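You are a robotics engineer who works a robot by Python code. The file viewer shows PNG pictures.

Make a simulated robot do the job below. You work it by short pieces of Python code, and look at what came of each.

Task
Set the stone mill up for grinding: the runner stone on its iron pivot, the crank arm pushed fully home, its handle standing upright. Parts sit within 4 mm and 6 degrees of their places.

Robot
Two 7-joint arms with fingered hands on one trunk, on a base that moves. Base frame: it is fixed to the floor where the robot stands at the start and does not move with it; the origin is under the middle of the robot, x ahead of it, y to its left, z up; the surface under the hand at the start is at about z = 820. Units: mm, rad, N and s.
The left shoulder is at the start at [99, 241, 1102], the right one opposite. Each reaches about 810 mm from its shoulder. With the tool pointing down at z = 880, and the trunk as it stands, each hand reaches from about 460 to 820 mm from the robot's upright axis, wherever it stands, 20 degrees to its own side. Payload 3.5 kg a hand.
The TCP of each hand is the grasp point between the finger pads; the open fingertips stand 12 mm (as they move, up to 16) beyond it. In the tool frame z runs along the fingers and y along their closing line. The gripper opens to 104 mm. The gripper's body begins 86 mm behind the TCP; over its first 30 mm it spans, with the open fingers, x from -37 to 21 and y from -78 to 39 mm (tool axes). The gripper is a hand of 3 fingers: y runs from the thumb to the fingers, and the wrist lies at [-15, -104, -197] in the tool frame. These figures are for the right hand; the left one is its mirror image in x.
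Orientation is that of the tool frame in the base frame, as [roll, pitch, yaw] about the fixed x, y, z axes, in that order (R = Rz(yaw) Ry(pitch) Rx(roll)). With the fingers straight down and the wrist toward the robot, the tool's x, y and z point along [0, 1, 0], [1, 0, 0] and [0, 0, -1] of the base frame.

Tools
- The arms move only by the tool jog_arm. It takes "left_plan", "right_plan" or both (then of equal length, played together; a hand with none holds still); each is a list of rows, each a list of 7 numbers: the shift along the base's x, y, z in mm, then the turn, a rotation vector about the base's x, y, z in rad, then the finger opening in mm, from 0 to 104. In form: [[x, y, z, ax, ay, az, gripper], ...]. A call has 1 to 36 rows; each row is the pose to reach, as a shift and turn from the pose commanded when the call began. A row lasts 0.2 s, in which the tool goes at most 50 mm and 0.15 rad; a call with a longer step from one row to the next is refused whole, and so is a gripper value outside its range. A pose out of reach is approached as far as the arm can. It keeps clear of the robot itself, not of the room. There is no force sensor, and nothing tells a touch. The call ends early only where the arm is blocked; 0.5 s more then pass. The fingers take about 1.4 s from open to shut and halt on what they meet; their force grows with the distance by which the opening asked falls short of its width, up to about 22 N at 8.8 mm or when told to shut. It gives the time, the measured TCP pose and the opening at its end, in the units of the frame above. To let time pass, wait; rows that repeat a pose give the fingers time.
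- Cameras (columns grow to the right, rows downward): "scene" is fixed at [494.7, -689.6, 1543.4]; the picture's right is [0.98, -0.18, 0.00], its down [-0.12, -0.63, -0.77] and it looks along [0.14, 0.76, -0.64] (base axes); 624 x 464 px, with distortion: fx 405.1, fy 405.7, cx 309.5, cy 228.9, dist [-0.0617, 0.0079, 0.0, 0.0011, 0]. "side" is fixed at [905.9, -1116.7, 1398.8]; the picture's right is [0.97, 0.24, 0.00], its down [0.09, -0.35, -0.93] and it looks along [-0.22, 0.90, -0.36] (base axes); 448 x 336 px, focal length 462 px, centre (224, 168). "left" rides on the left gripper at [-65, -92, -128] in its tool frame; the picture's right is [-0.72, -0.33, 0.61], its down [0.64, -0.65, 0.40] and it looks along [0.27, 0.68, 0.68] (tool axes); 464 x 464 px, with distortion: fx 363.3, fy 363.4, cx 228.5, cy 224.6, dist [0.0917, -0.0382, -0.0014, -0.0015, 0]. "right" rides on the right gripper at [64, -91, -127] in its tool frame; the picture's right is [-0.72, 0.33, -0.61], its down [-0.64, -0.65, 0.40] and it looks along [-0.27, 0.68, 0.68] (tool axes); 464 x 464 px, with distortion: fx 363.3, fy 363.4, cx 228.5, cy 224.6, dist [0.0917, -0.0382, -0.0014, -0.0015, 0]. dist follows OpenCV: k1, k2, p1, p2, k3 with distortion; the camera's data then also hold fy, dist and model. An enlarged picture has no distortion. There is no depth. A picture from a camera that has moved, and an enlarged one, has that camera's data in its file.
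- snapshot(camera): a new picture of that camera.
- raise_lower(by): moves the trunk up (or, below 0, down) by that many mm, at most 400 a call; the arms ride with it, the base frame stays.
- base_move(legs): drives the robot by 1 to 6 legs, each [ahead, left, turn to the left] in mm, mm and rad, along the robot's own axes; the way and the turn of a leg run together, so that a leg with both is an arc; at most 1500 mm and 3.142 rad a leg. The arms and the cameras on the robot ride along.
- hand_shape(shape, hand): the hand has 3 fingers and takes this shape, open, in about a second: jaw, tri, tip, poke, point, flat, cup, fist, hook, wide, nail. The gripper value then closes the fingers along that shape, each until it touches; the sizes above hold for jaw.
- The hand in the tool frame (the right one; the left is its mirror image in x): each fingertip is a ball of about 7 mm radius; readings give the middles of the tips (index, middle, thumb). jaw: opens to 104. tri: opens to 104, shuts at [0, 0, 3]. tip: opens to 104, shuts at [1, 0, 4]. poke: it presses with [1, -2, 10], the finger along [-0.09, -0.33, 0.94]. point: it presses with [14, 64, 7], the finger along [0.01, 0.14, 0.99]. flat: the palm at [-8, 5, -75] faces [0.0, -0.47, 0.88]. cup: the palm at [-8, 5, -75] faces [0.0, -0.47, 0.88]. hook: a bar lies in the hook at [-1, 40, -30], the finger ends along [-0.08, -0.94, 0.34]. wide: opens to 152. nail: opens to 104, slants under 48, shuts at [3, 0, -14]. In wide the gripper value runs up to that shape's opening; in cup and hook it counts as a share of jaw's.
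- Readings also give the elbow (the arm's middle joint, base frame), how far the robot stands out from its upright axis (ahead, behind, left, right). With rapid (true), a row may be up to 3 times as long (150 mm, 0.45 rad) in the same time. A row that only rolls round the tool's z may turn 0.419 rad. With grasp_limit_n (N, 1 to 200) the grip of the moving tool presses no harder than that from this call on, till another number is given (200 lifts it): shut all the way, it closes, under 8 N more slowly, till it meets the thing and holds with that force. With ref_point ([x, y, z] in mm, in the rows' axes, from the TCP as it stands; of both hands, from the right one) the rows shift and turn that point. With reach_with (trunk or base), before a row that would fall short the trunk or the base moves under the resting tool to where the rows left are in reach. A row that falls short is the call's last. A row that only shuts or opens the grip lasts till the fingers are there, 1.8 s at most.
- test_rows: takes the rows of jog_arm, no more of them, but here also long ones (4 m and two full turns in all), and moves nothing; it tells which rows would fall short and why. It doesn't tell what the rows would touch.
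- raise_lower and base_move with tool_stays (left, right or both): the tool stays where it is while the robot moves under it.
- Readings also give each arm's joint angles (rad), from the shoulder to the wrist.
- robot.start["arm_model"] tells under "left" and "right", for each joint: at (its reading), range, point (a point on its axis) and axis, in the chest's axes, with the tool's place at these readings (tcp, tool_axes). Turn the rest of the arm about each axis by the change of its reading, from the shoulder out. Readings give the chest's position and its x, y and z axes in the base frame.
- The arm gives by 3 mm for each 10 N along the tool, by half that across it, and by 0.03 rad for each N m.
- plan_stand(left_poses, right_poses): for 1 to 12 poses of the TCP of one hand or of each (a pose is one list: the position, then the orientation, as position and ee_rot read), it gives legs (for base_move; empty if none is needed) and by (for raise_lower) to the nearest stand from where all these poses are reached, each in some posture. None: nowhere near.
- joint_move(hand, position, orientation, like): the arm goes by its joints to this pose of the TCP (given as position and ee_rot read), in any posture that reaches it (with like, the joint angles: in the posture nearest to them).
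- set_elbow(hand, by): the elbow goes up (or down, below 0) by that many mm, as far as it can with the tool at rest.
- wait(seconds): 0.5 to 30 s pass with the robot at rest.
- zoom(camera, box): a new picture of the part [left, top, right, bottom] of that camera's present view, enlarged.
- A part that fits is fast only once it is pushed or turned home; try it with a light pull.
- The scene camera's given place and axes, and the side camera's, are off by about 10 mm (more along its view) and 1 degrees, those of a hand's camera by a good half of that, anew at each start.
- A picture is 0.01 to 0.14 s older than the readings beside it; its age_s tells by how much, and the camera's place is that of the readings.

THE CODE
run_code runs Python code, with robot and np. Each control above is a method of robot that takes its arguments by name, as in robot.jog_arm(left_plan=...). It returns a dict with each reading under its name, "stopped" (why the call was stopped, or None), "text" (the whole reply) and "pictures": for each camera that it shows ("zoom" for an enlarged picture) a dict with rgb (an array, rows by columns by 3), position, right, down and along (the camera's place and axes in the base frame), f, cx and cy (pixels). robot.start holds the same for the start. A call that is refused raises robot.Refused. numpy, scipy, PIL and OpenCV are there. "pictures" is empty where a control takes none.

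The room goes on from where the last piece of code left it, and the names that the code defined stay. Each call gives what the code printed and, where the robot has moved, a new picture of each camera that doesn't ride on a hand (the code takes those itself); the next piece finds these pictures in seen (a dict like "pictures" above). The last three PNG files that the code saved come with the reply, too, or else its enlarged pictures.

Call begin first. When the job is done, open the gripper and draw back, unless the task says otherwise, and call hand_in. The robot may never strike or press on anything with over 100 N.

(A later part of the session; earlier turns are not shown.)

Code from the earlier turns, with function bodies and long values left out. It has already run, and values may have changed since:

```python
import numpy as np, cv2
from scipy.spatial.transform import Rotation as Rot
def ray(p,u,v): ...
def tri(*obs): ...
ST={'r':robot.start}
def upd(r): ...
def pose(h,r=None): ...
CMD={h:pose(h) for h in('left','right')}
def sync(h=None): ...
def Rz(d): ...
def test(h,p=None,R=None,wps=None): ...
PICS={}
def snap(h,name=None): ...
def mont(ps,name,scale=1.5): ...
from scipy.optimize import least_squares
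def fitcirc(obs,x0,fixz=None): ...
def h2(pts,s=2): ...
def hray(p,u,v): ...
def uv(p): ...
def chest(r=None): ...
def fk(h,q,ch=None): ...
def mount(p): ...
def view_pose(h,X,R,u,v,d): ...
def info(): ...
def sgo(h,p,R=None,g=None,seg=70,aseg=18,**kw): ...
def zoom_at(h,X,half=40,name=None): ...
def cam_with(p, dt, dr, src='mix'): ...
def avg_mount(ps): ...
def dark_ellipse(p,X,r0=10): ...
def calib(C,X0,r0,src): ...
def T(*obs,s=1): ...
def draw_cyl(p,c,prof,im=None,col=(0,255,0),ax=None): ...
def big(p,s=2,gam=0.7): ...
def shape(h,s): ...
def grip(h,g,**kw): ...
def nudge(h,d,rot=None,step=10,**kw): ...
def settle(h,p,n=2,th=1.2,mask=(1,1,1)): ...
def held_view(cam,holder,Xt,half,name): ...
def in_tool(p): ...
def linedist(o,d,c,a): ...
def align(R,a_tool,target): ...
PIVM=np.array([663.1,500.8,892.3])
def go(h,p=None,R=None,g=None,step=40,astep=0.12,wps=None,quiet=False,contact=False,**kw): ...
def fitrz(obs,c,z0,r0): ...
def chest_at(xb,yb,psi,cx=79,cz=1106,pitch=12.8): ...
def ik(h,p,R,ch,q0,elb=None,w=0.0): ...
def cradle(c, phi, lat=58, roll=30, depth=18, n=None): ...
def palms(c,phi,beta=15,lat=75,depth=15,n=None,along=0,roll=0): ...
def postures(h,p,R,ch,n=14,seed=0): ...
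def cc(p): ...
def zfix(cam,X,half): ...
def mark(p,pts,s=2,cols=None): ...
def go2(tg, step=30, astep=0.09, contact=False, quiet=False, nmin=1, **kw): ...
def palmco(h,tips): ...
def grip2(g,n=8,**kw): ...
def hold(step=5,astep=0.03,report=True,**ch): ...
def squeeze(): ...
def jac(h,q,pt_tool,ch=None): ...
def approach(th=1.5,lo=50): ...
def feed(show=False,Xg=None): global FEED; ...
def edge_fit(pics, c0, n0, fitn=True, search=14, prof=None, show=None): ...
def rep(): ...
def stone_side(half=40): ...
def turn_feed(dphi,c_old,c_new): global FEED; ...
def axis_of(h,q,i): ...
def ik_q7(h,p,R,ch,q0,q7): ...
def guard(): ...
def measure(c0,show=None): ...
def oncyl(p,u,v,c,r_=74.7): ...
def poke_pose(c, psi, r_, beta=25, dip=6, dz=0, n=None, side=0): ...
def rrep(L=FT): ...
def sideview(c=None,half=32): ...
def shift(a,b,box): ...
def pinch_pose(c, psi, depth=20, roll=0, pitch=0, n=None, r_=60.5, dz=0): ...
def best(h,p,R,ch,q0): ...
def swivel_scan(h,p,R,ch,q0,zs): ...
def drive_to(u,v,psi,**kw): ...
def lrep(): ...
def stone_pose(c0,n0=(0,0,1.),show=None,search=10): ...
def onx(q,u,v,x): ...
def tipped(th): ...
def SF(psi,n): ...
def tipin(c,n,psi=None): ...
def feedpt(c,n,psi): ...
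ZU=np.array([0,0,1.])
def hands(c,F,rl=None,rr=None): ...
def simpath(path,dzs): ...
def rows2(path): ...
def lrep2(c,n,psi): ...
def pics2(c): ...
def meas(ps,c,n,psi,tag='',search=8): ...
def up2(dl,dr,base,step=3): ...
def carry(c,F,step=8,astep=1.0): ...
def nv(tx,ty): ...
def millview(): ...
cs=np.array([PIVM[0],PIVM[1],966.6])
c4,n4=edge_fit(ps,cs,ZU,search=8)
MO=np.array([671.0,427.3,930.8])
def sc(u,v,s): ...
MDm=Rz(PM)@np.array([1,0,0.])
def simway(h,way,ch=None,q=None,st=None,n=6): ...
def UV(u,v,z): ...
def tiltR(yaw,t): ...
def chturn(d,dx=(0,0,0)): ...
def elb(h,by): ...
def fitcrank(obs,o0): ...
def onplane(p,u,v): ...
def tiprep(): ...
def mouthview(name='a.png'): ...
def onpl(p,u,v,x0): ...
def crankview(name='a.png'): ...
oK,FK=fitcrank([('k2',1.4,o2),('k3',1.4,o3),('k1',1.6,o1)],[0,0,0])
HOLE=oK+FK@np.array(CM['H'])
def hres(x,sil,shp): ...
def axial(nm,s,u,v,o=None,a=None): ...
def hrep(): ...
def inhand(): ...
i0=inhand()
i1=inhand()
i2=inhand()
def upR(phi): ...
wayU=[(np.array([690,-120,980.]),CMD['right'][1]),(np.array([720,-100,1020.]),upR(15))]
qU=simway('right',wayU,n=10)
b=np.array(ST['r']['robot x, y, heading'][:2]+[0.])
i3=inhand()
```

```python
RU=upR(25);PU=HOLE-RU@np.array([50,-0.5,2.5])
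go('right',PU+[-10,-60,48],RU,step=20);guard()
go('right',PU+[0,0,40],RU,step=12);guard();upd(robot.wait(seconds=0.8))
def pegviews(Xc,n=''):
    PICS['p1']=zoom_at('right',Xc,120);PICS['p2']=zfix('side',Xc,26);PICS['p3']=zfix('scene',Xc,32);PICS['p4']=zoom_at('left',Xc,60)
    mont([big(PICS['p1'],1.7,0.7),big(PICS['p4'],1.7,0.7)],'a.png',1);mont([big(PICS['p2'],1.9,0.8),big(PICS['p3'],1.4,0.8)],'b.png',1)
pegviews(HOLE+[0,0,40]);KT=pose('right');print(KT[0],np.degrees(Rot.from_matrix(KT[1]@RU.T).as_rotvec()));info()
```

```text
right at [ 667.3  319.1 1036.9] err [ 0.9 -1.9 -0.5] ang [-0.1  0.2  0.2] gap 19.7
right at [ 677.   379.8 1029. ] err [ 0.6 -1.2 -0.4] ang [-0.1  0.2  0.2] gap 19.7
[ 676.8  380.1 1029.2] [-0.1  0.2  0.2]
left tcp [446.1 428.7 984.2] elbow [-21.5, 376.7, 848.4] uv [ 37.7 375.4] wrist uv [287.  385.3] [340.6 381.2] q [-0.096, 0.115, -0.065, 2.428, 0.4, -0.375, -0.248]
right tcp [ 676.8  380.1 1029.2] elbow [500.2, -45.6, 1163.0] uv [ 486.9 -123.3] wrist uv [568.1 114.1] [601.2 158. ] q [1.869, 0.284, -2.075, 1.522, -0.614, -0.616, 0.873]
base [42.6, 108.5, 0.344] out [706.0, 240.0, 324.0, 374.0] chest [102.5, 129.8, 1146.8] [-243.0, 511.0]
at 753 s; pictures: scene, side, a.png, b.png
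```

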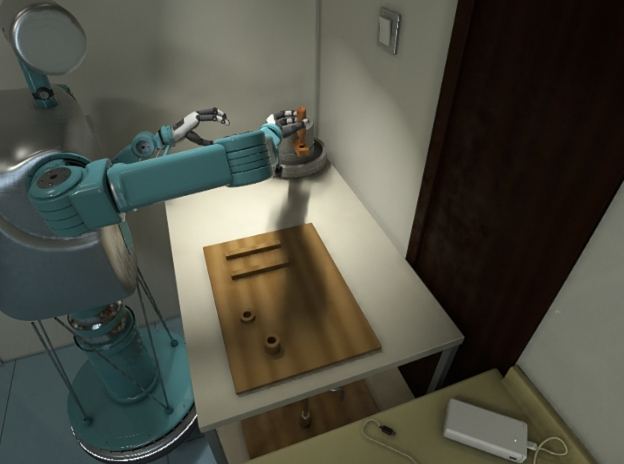

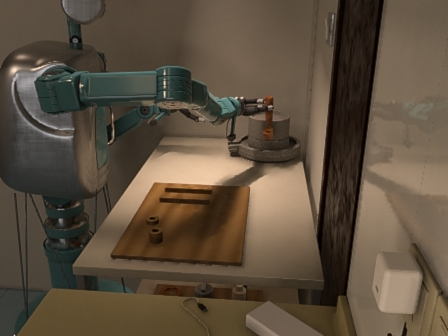

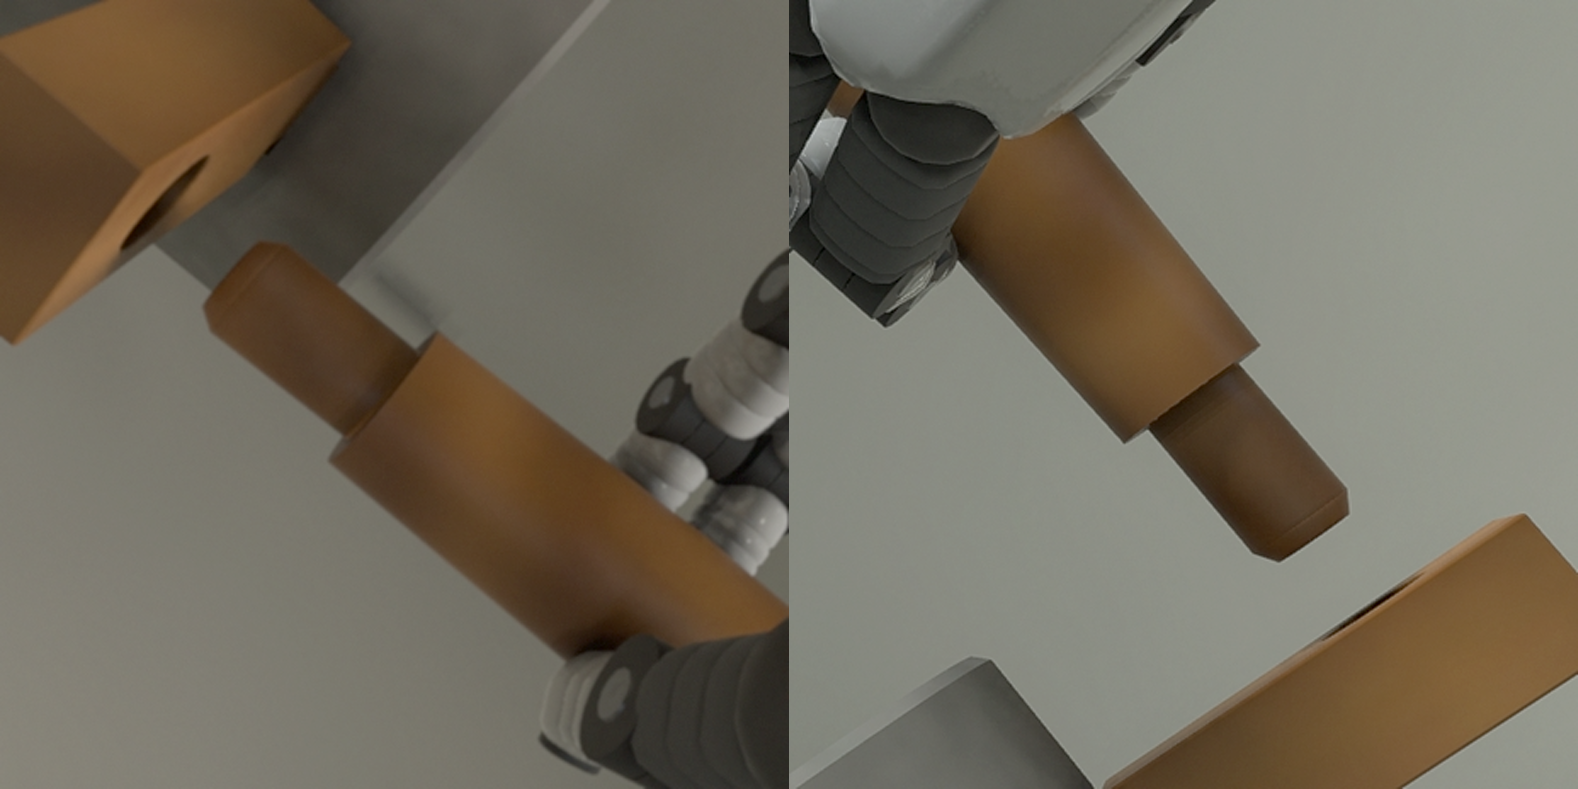

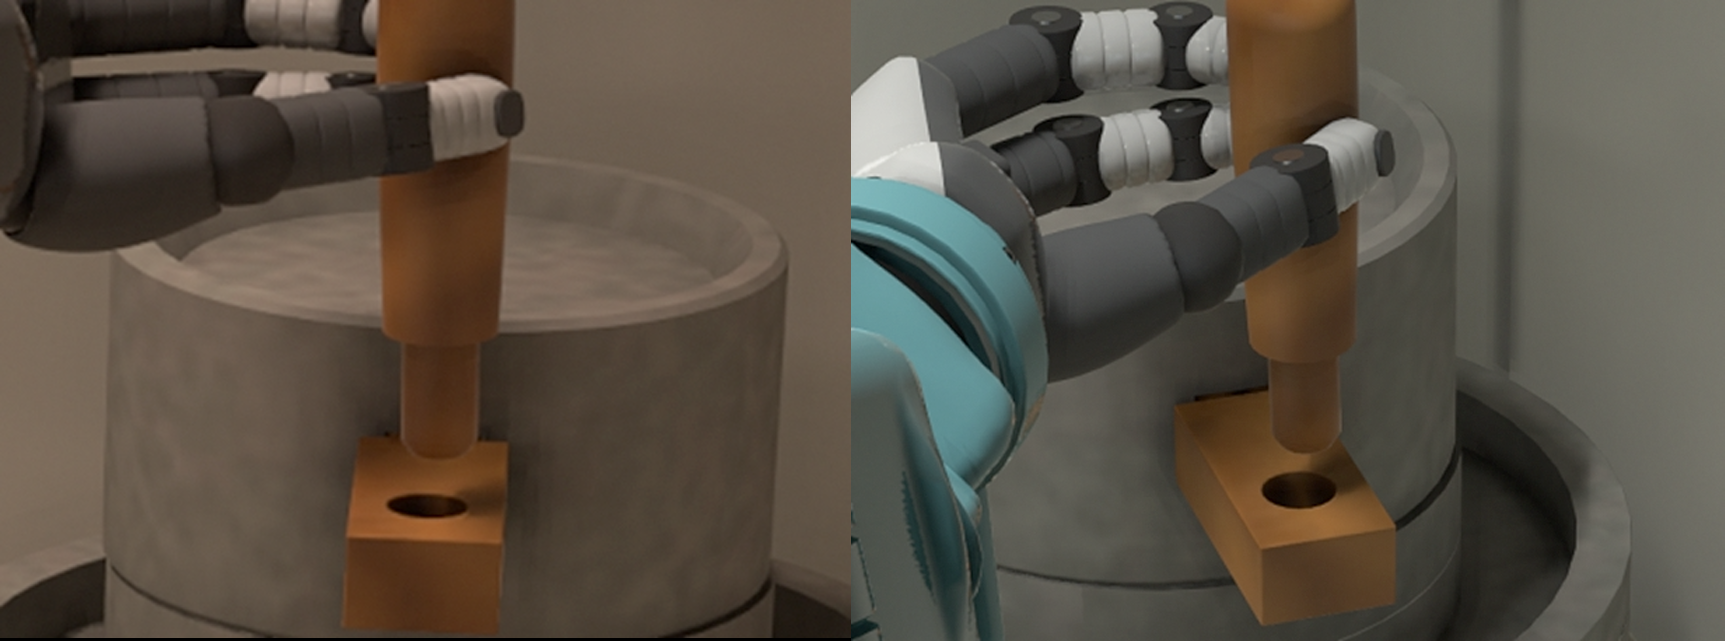

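```python
def pegfit(hobs,sil,shp,x0):
    Xh,e=tri(*[(cc(nm),*sc(u-off,v,s)) for nm,s,off,u,v in hobs]);print('hole',Xh,e)
    Q={}
    for nm,s,off,u,v in hobs:
        p=dict(cc(nm));o,d=ray(p,*sc(u-off,v,s));w=Xh-o;p['position']=np.array(p['position'])+(w-d*(w@d));Q[nm]=p
    def res(x):
        o=x[:3];a=np.array([x[3],x[4],1]);a/=np.linalg.norm(a);out=[]
        for nm,s,off,peg,grp in sil:
            for kind,L_ in((0,peg),(1,grp)):
                for u,v in L_:
                    c,d=ray(Q[nm],*sc(u-off,v,s));n=np.cross(a,d);n/=np.linalg.norm(n);sa=np.linalg.lstsq(np.array([a,-d]).T,c-o,rcond=None)[0][0]
                    out.append(abs((c-o)@n)-(x[5] if kind==0 else x[6]+2.0*sa/50-0.4*(sa/50)**2))
        for nm,s,off,u,v in shp:
            c,d=ray(Q[nm],*sc(u-off,v,s));out.append(np.linalg.lstsq(np.array([a,-d]).T,c-o,rcond=None)[0][0])
        return np.array(out)
    s_=least_squares(res,list(x0)+[0,0,7.8,11.8]);x=s_.x;a=np.array([x[3],x[4],1]);a/=np.linalg.norm(a)
    print('shoulder-hole',x[:3]-Xh,'tip-hole',x[:3]-a*26-Xh,'tilt',np.degrees(a[:2]),'r',x[5:],'rms',np.sqrt(np.mean(s_.fun**2)).round(2));return Xh,x[:3],a
hobs=[('p1',1.7,0,165.5,202.5),('p4',1.7,789,1373.5,605.5),('p2',1.9,0,427,506),('p3',1.4,851,1298.5,490)]
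sil=[('p1',1.7,0,[(212,333),(340,434),(292,248),(415,349)],[(332,463),(555,652),(442,333),(610,460),(780,603)]),
('p4',1.7,789,[(1250,548),(1152,430),(1345,485),(1240,368)],[(1121,440),(960,260),(1258,343),(1075,116)]),
('p2',1.9,0,[(401,430),(478,430),(402,355),(479,355)],[(383,320),(499,320),(378,30),(515,30)]),
('p3',1.4,851,[(1271,420),(1341,420)],[(1249,330),(1356,330),(1227,40),(1357,40)])]
shp=[('p1',1.7,0,329,460),('p1',1.7,0,439,331),('p4',1.7,789,1124,443),('p4',1.7,789,1260,346)]
XH,HSH,HAX=pegfit(hobs,sil,shp,HOLE+[0,0,40])
print('crank normal',np.degrees(FK[:2,2]))
```

```text
hole [678.2 381.7 940.5] [0.9, 1.3, 1.2, 0.7]
shoulder-hole [ 1.6 -0.3 38.2] tip-hole [ 2.   0.2 12.2] tilt [-0.9 -1. ] r [ 7.8 11.9] rms 0.17
crank normal [ 0.9 -1.9]
at 753 s; pictures: none, as the robot has not moved
```

```python
NH=FK[:,2].copy();tip=HSH-HAX*26
PT=KT[1].T@(tip-KT[0]);PA=KT[1].T@HAX
Rr=align(np.eye(3),HAX,NH);pc,Rc=CMD['right']
Rn=Rr@Rc;tipc=pc+Rc@PT;pn=tipc+(XH+NH*3.5-tip)-Rn@PT
def prep():
    t,R=pose('right');d=t+R@PT-XH;print(' tip',d,'tilt',np.degrees((R@PA)[:2]),'give',t-CMD['right'][0],'gap',ST['r']['right_finger_gap'],np.array(ST['r']['right_fingertips'])[:,0]);return d
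go('right',pn,Rn,step=3,quiet=True);upd(robot.wait(seconds=0.8));prep()
def pegzoom():
    PICS['p1']=zoom_at('right',XH+[0,0,8],60);PICS['p2']=zfix('side',XH+[0,0,8],10);PICS['p3']=zfix('scene',XH+[0,0,8],12);PICS['p4']=zoom_at('left',XH+[0,0,8],39)
    mont([big(PICS['p1'],1.7,0.7),big(PICS['p4'],1.7,0.7)],'a.png',1);mont([big(PICS['p2'],1.9,0.8),big(PICS['p3'],1.4,0.8)],'b.png',1)
pegzoom()
```

```text
tip [ 0.1 -0.2  3.3] tilt [ 0.9 -2. ] give [ 0.4 -1.  -0.4] gap 20.2 [ 9.5 -9.   0. ]
at 754 s; pictures: scene, side, a.png, b.png
```

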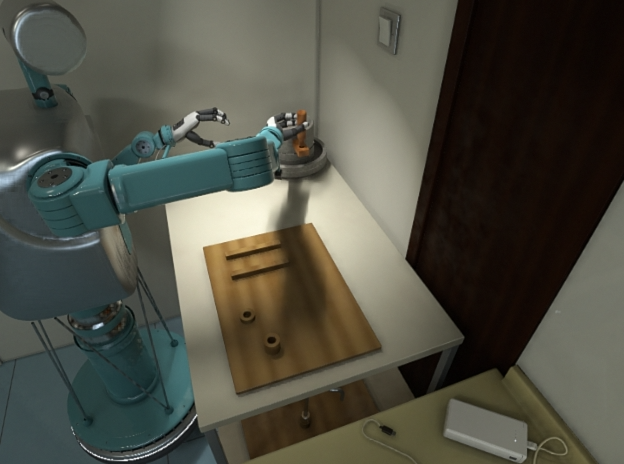

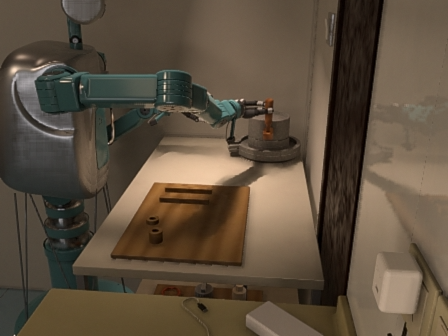

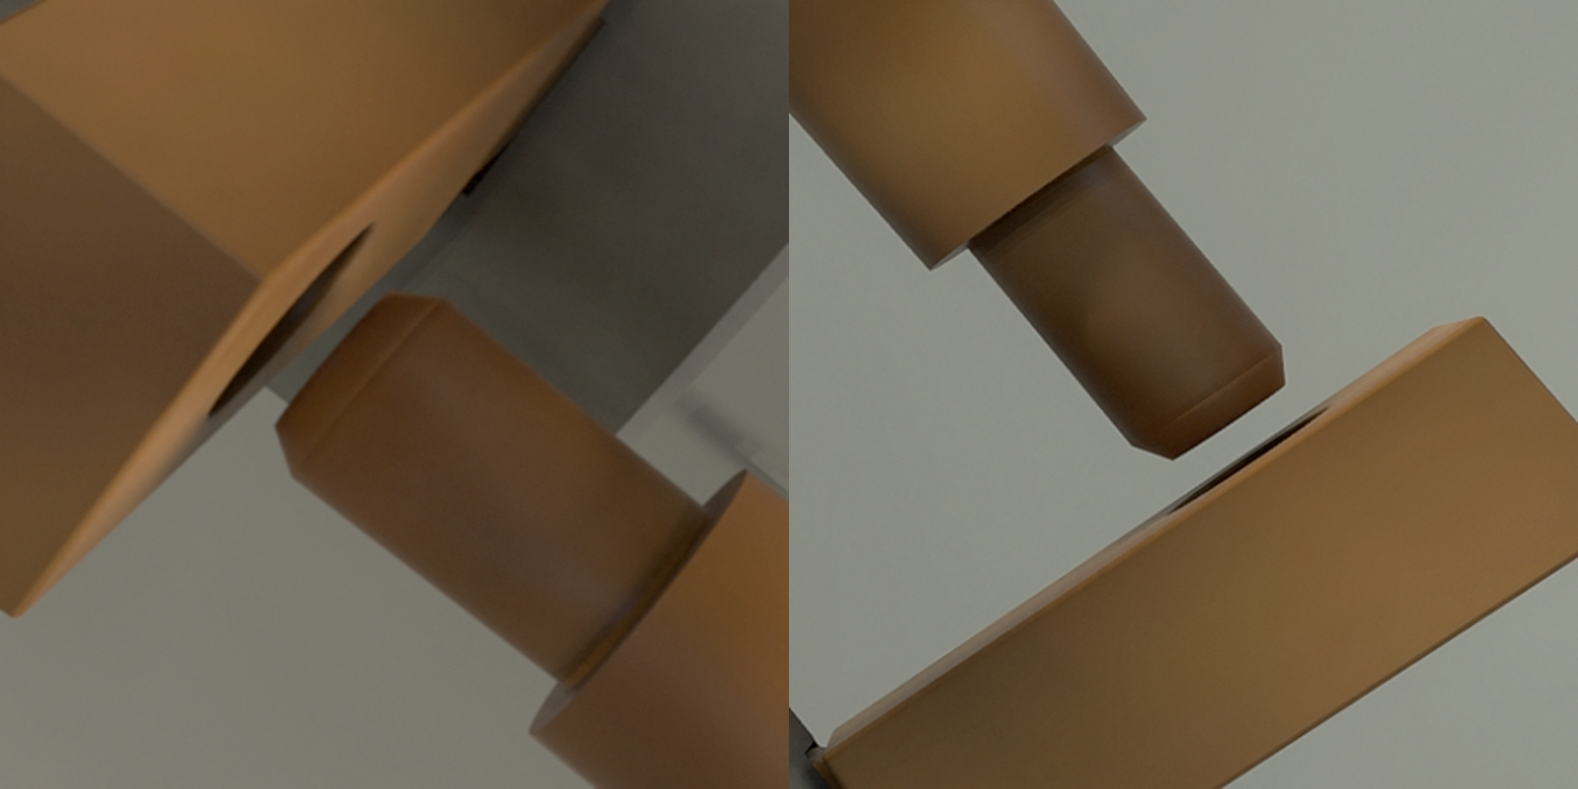

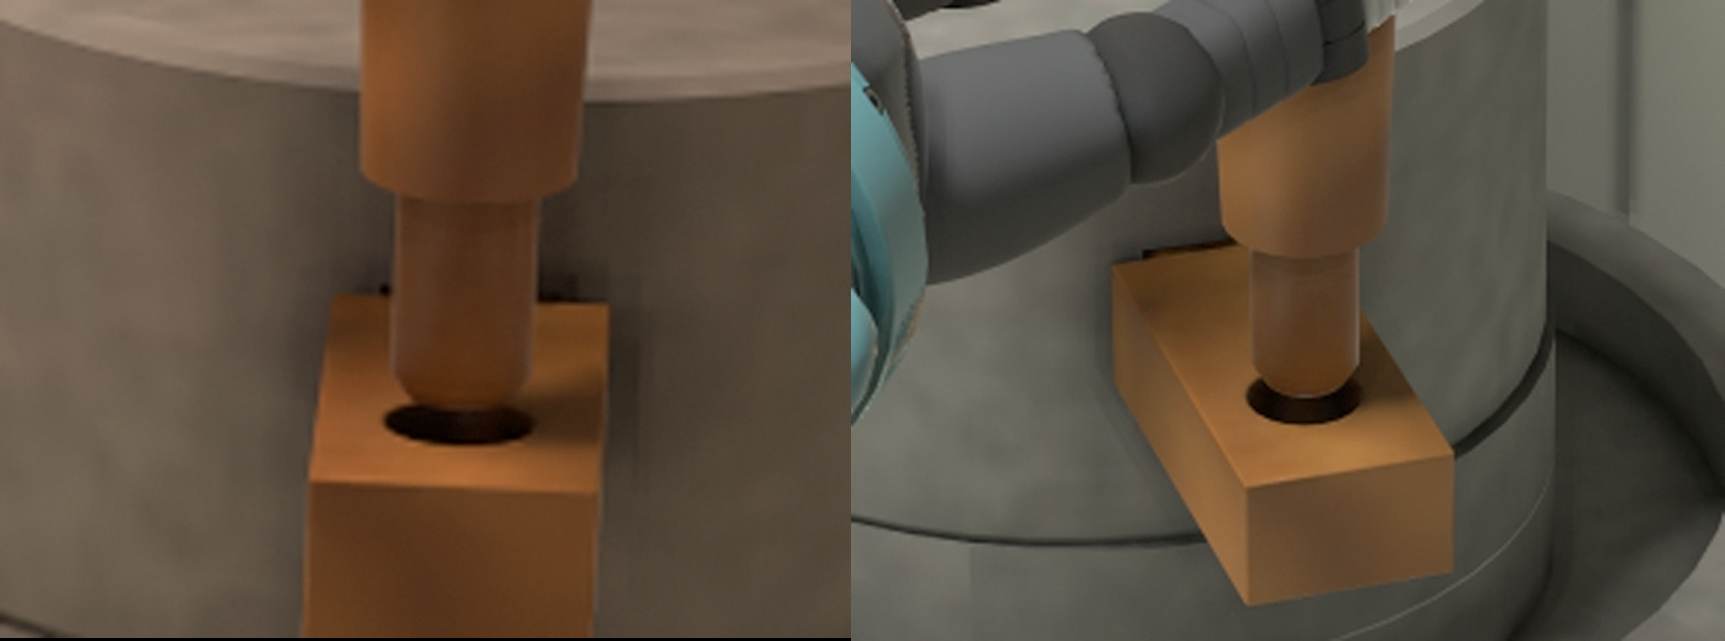

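```python
for d in(7,7,7,6,2.5):
    nudge('right',-NH*d,step=2,quiet=True,contact=True);guard();dd=prep()
    if (pose('right')[0]-CMD['right'][0])[2]>2.8: break
upd(robot.wait(seconds=0.6));prep();pegzoom()
```

```text
tip [-0.5  0.7 -3.4] tilt [ 0.9 -2. ] give [-0.1 -0.3 -0.1] gap 20.2 [ 9.5 -9.   0. ]
 tip [ -0.1   1.1 -11. ] tilt [ 0.9 -2. ] give [ 0.4 -0.2 -0.7] gap 20.2 [ 9.5 -9.   0. ]
 tip [ -0.    1.  -18.6] tilt [ 0.9 -2. ] give [ 0.6 -0.5 -1.3] gap 20.2 [ 9.5 -9.   0. ]
 tip [  0.9   0.7 -23. ] tilt [ 0.9 -2. ] give [ 1.6 -1.   0.3] gap 20.2 [ 9.5 -9.   0. ]
 tip [ -0.1   1.7 -26.6] tilt [ 0.9 -2. ] give [ 0.7 -0.1 -0.8] gap 20.2 [ 9.5 -9.   0. ]
 tip [ -0.5   1.9 -26.1] tilt [ 0.9 -2. ] give [ 0.3  0.1 -0.3] gap 20.2 [ 9.5 -9.   0. ]
at 760 s; pictures: scene, side, a.png, b.png
```

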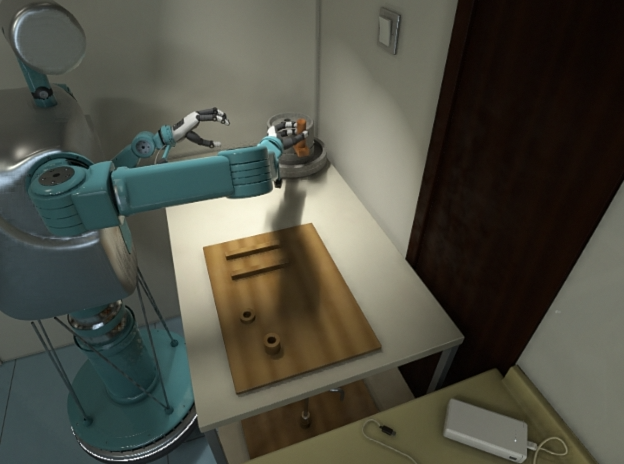

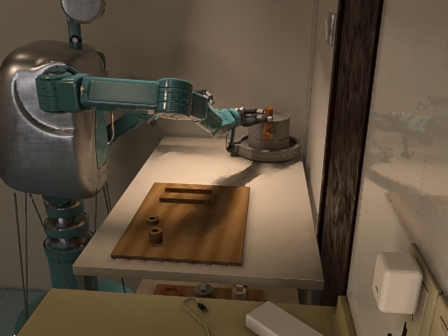

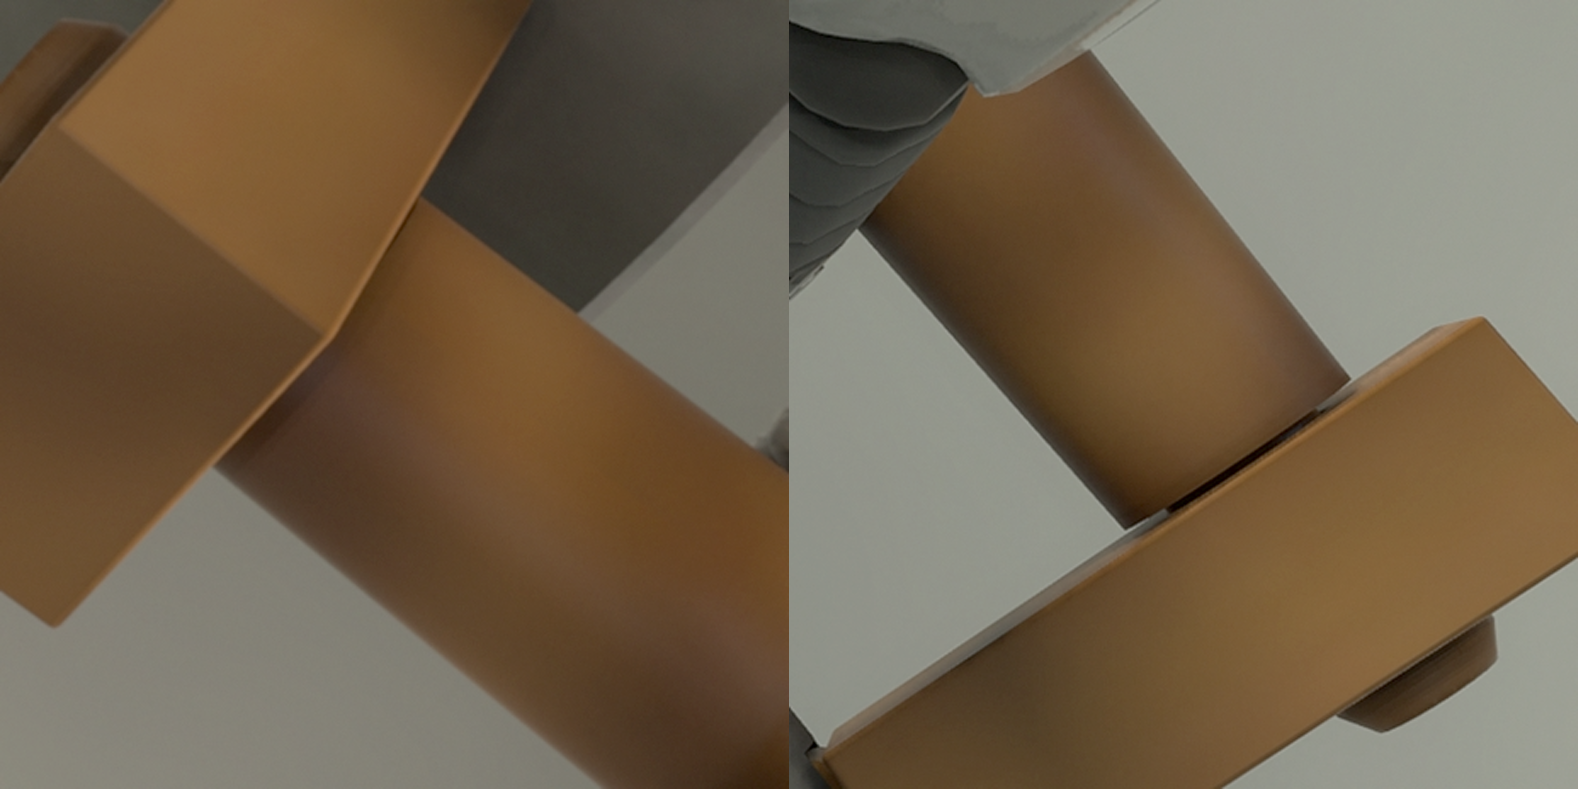

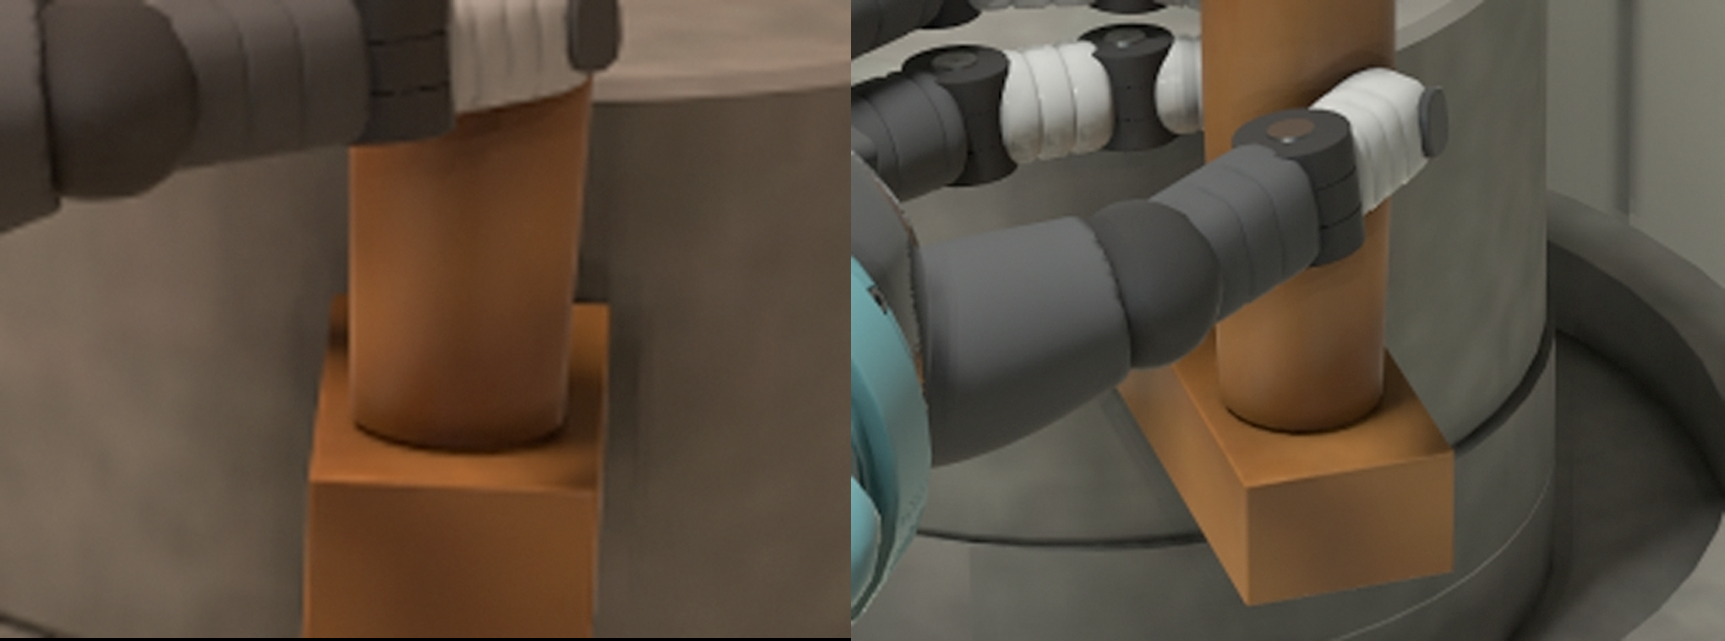

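```python
nudge('right',-NH*1.8,step=0.9,quiet=True,contact=True);upd(robot.wait(seconds=0.6));prep()
z0=zoom_at('left',XH+[0,0,8],60)
grip('right',52);upd(robot.wait(seconds=0.6));sync('right')
zt_=CMD['right'][1][:,2].copy();zt_[2]=0
nudge('right',-zt_*25+[0,0,2],step=6,quiet=True);nudge('right',-zt_*45+[0,0,8],step=15);guard();upd(robot.wait(seconds=1.0))
pegviews(XH+[0,0,25])
mont([big(z0,1.5,0.7),big(zoom_at('left',MO+MDm*10,39),1.5,0.7)],'c.png',1)
```

```text
tip [  0.1   2.1 -25.9] tilt [ 0.9 -2. ] give [0.9 0.3 1.7] gap 20.2 [ 9.5 -9.  -1.2]
grip 52 49.5 [[9.3, 33.0, 5.2], [-9.3, 32.9, 3.8], [0.1, -33.9, 2.9]] [677.2 380.2 989.1]
right at [612.  350.  998.5] err [-1.9 -0.4 -0.7] ang [0. 0. 0.] gap 49.4
at 767 s; pictures: scene, side, a.png, b.png, c.png
```

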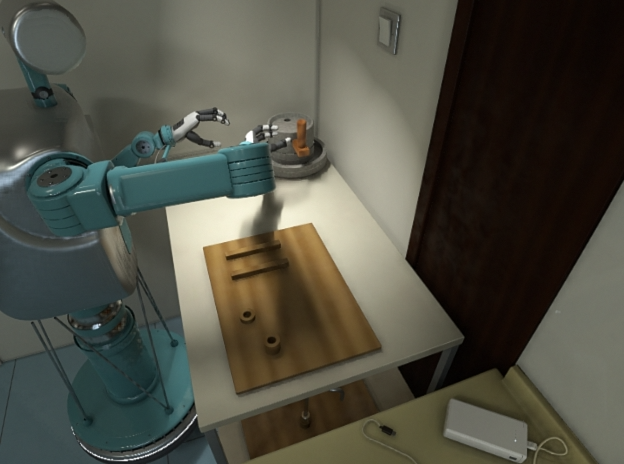

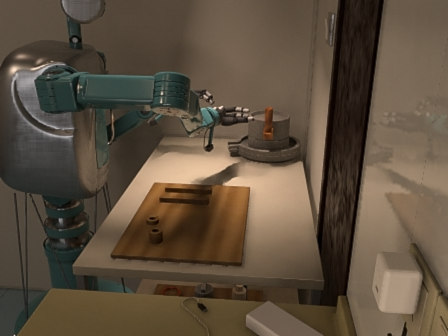

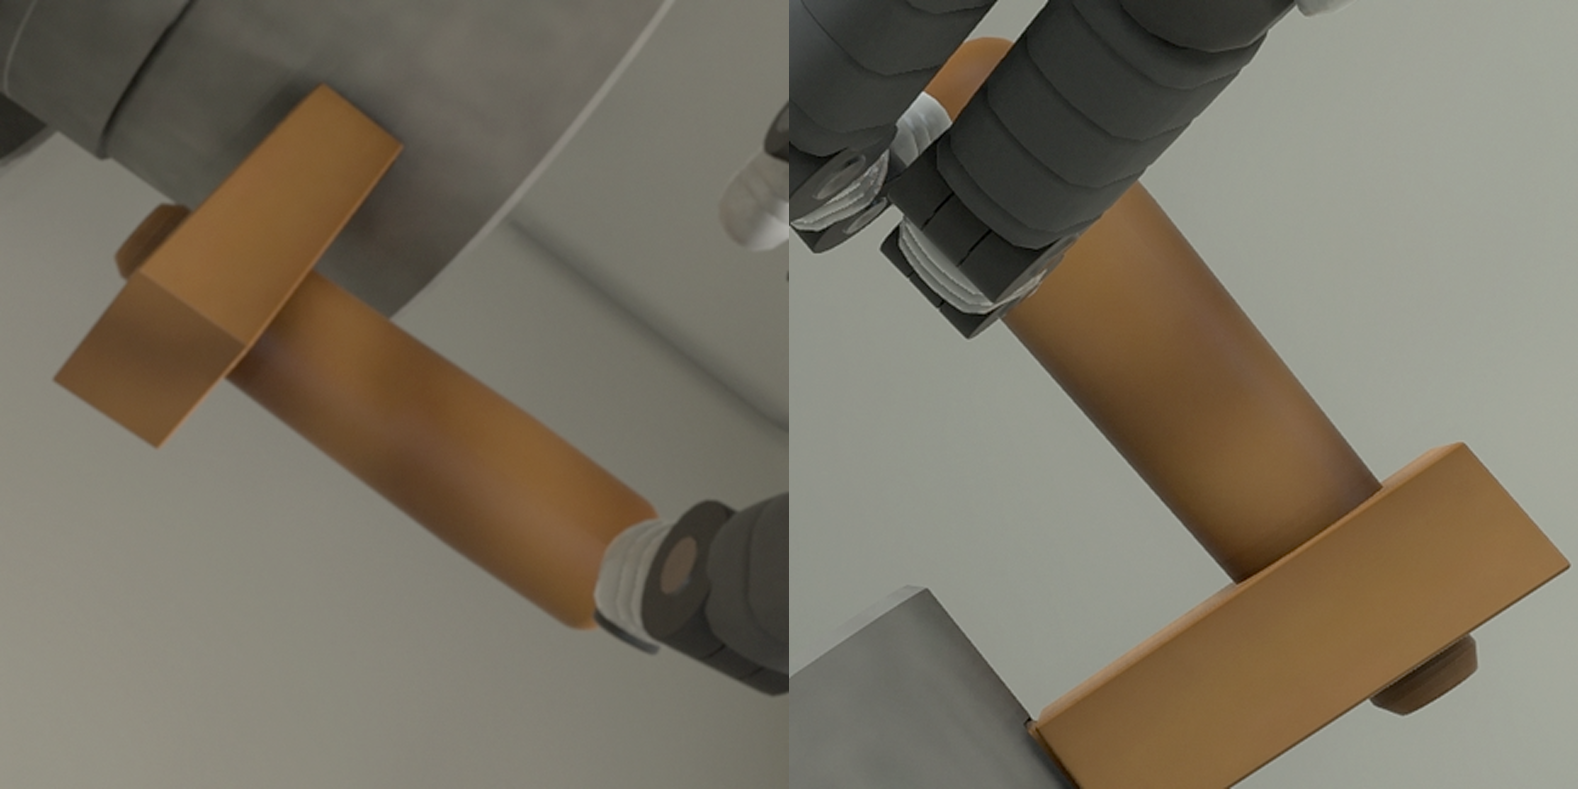

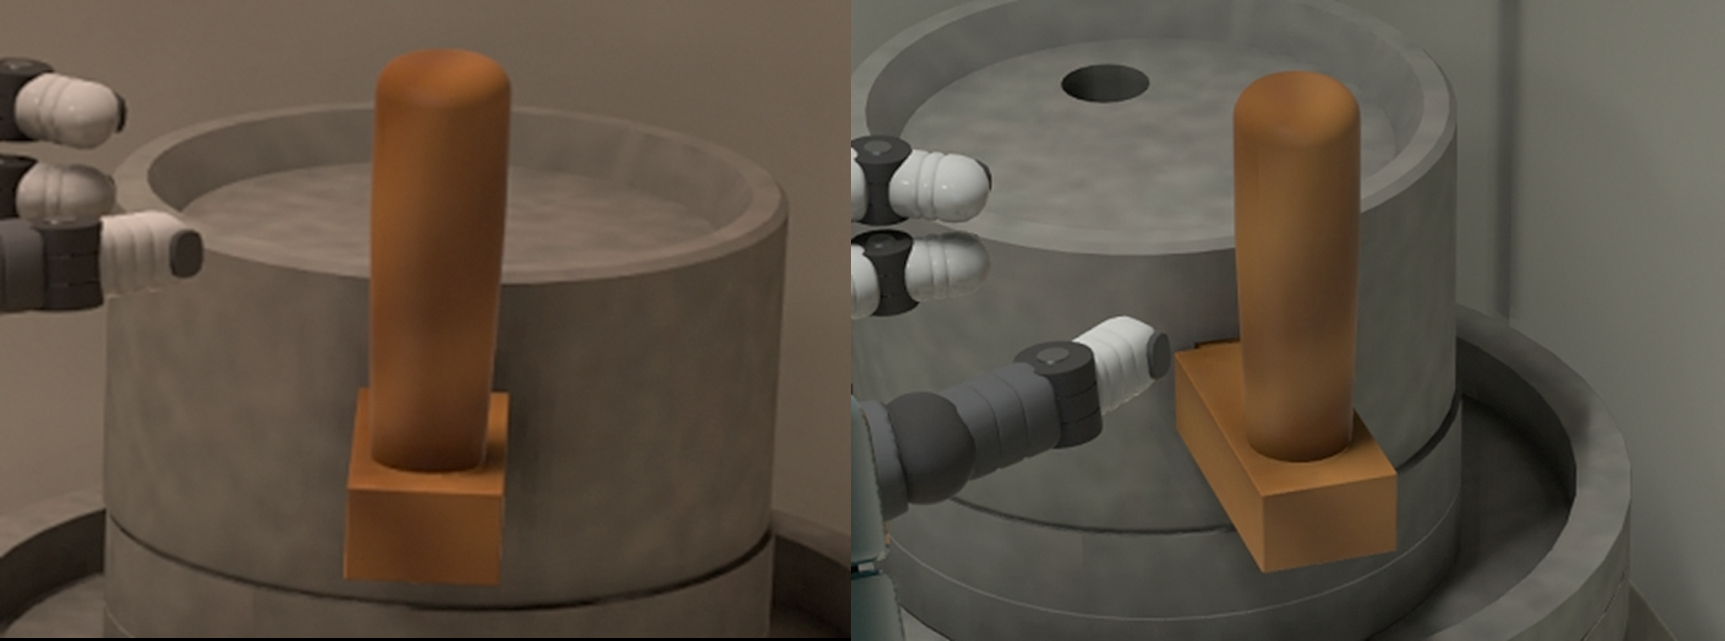

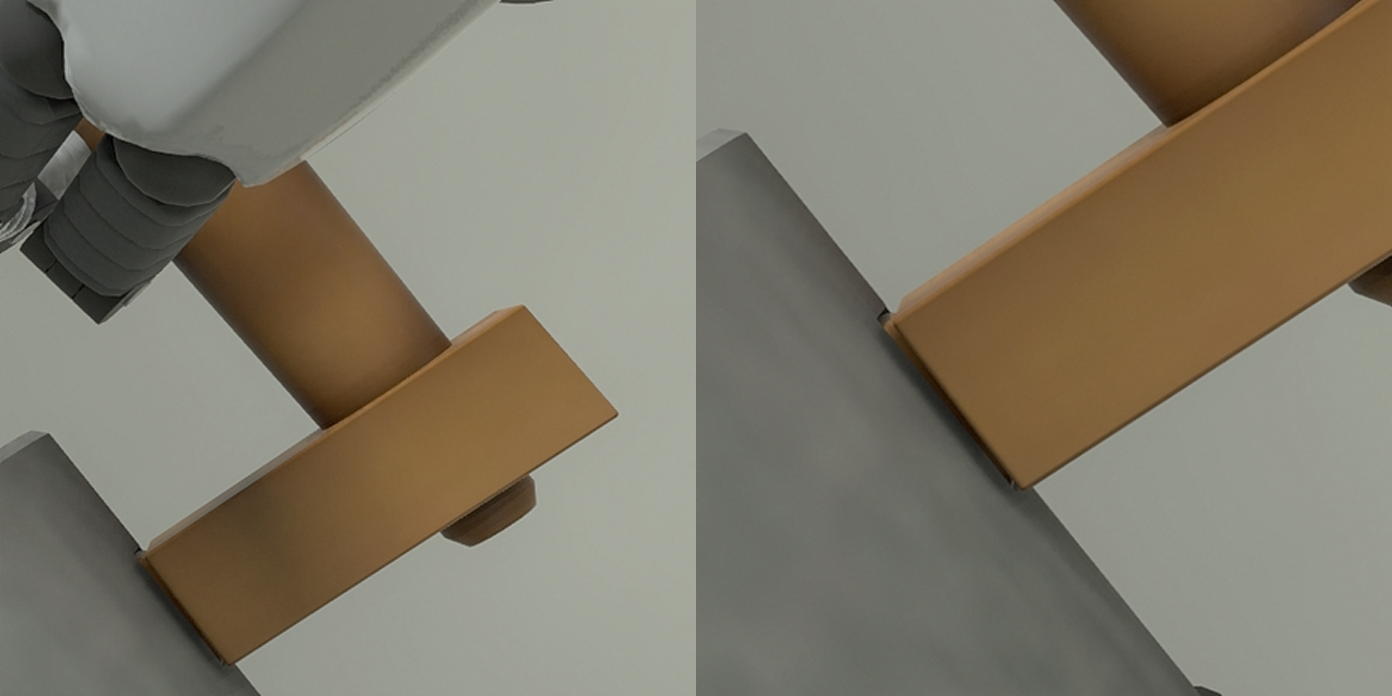

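```python
sgo('right',CMD['right'][0]+np.array([-40,-110,25.]));guard();grip('right',104);upd(robot.wait(seconds=2.0))
Xc=XH+[0,10,25]
PICS['p1']=zoom_at('right',Xc,110);PICS['p2']=zfix('side',Xc,30);PICS['p3']=zfix('scene',Xc,36);PICS['p4']=zoom_at('left',Xc,80)
mont([big(PICS['p1'],1.7,0.7),big(PICS['p4'],1.7,0.7)],'a.png',1);mont([big(PICS['p2'],1.9,0.8),big(PICS['p3'],1.4,0.8)],'b.png',1)
ps=[zfix('scene',cs-[0,0,30],42),zfix('side',cs-[0,0,30],36),zoom_at('right',cs,120)]
c5,n5=edge_fit(ps,c4,n4,search=6);print('runner underside vs pivot',c5-74.3*n5-PIVM)
```

```text
right at [ 571.7  241.  1026.2] err [-2.2  0.6  2. ] ang [0. 0. 0.] gap 49.4
grip 104 96.6 [[9.0, 57.1, 4.4], [-9.5, 59.5, 4.3], [0.3, -58.8, 1.7]] [ 572.   240.8 1026.5]
runner [662.7 502.3 966.7] tilt [ 0.4 -0.3] pts 1138 med 0.5300476018101404
runner underside vs pivot [-0.9  1.9  0.1]
at 779 s; pictures: scene, side, a.png, b.png
```

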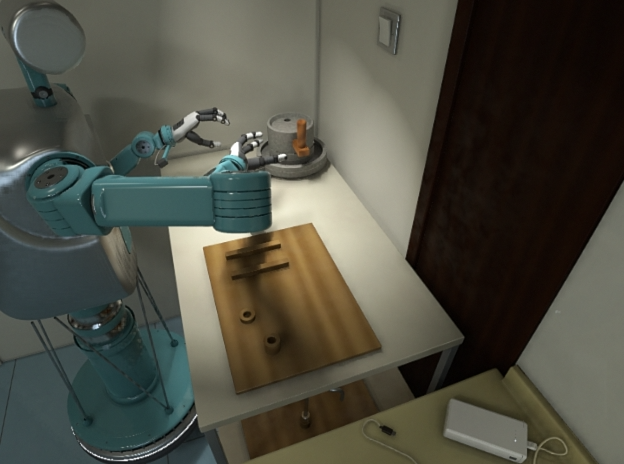

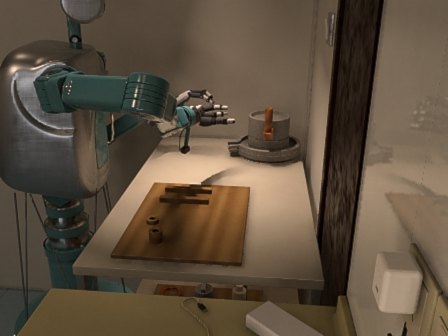

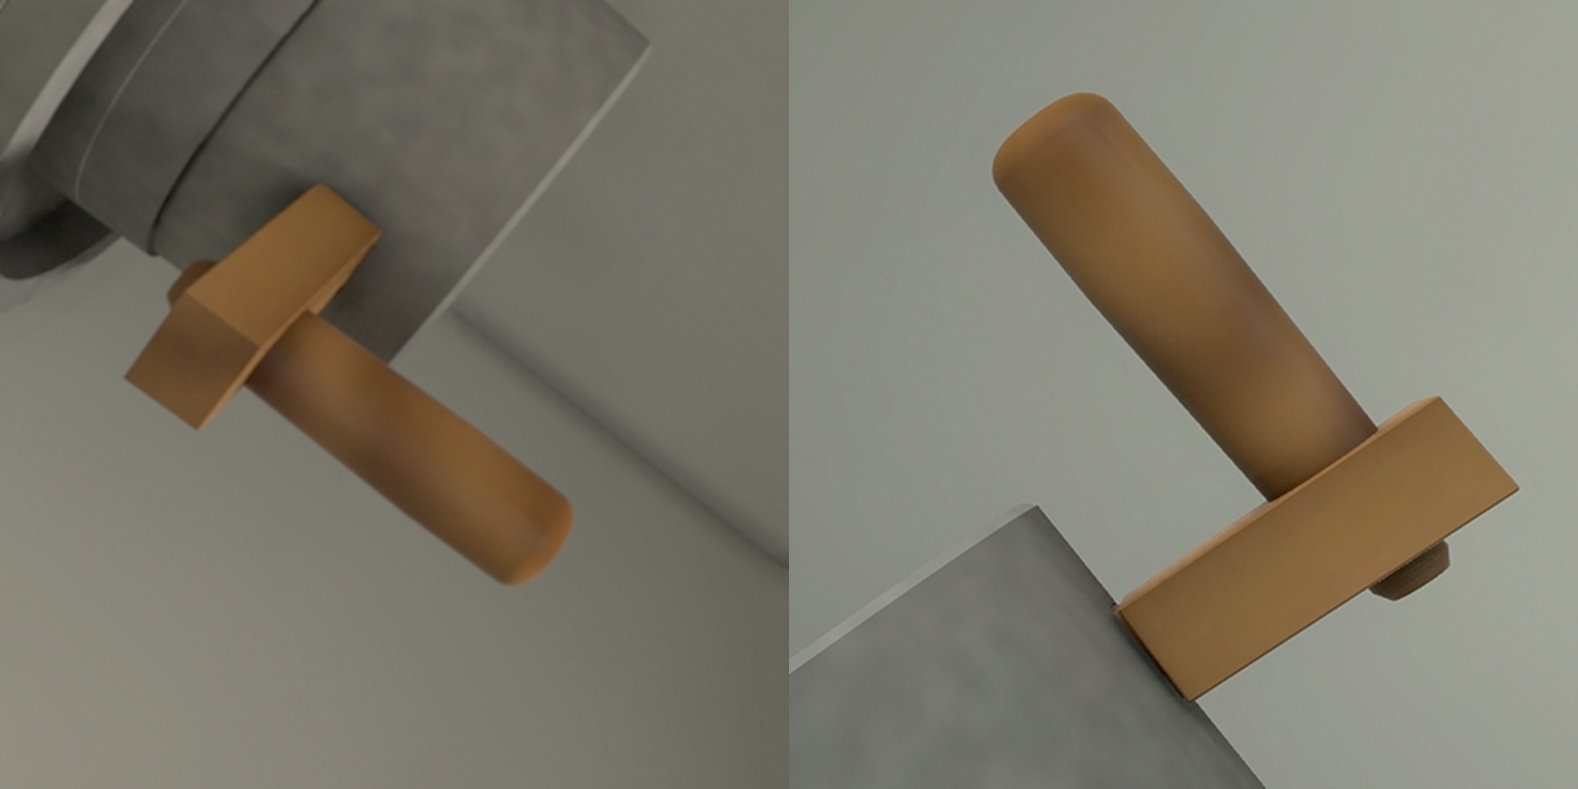

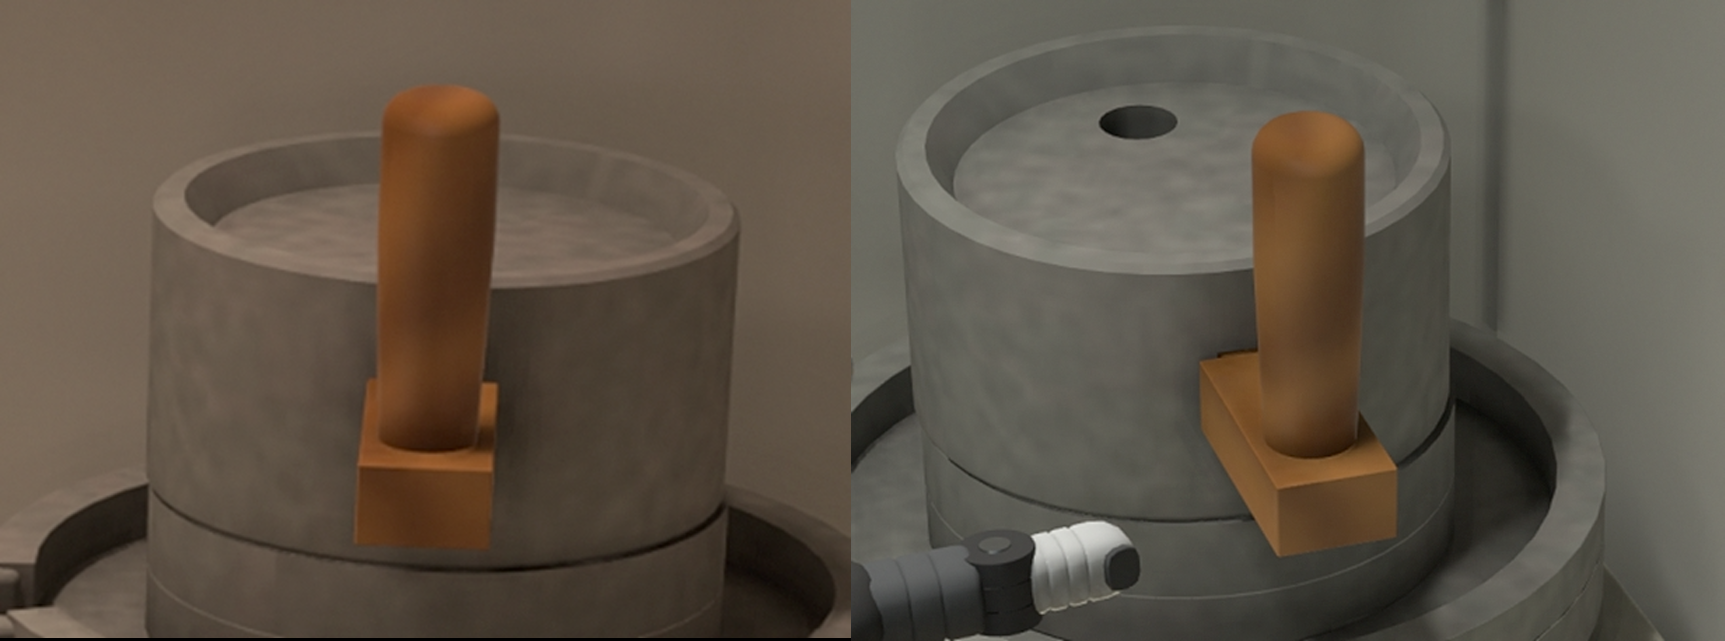

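```python
N_=[]
for nm,s,off,b_,t_ in(('p4',1.7,789,(1324,465.5),(1060.5,152.5)),('p1',1.7,0,(279.5,347.5),(530,538)),('p2',1.9,0,(429,435),(441,120)),('p3',1.4,851,(1311,435),(1308.5,160))):
    d1=ray(cc(nm),*sc(b_[0]-off,b_[1],s))[1];d2=ray(cc(nm),*sc(t_[0]-off,t_[1],s))[1];n=np.cross(d1,d2);N_.append(n/np.linalg.norm(n))
a=np.linalg.svd(np.array(N_))[2][-1];a*=np.sign(a[2]);print('handle tilt',np.degrees(a[:2]),np.degrees(np.arccos(a[2])))
o1={'A':(380,234),'A_':(321,183),'D':(261,347),'D_':(189,290),'C':(198,429),'C_':(124,377)}
o2={'A':(368,380),'B':(497,383),'C':(494,471),'D':(359,466),'D_':(355,543),'C_':(489,550)}
o3={'A':(1200-851,361),'C':(1396-851,469),'D':(1279-851,488),'C_':(1396-851,536),'D_':(1280-851,555)}
o4={'A':(1122-789,612),'A_':(1192-789,701),'D':(1438-789,397),'D_':(1519-789,488)}
oK,FK=fitcrank([('p1',1.7,o1),('p2',1.9,o2),('p3',1.4,o3),('p4',1.7,o4)],[0,0,0]);print('shoulder from runner axis',np.hypot(*(oK-c5)[:2]),'(stone radius 74.7)')
b0=zoom_at('left',MO+[0,0,-15],60)
upd(robot.wait(seconds=10))
b1=zoom_at('left',MO+[0,0,-15],60)
mont([big(b0,1.6,0.7),big(b1,1.6,0.7)],'a.png',1)
```

```text
handle tilt [ 0.5 -1.4] 1.514682830782404
shoulder rel [-0.3 -1.5  0.3] rot [ 1.6 -1.5  1.1] tip rel [41.  -0.8  1.4] rms 0.56
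shoulder from runner axis 75.754601759812 (stone radius 74.7)
at 792 s; pictures: scene, side, a.png
```

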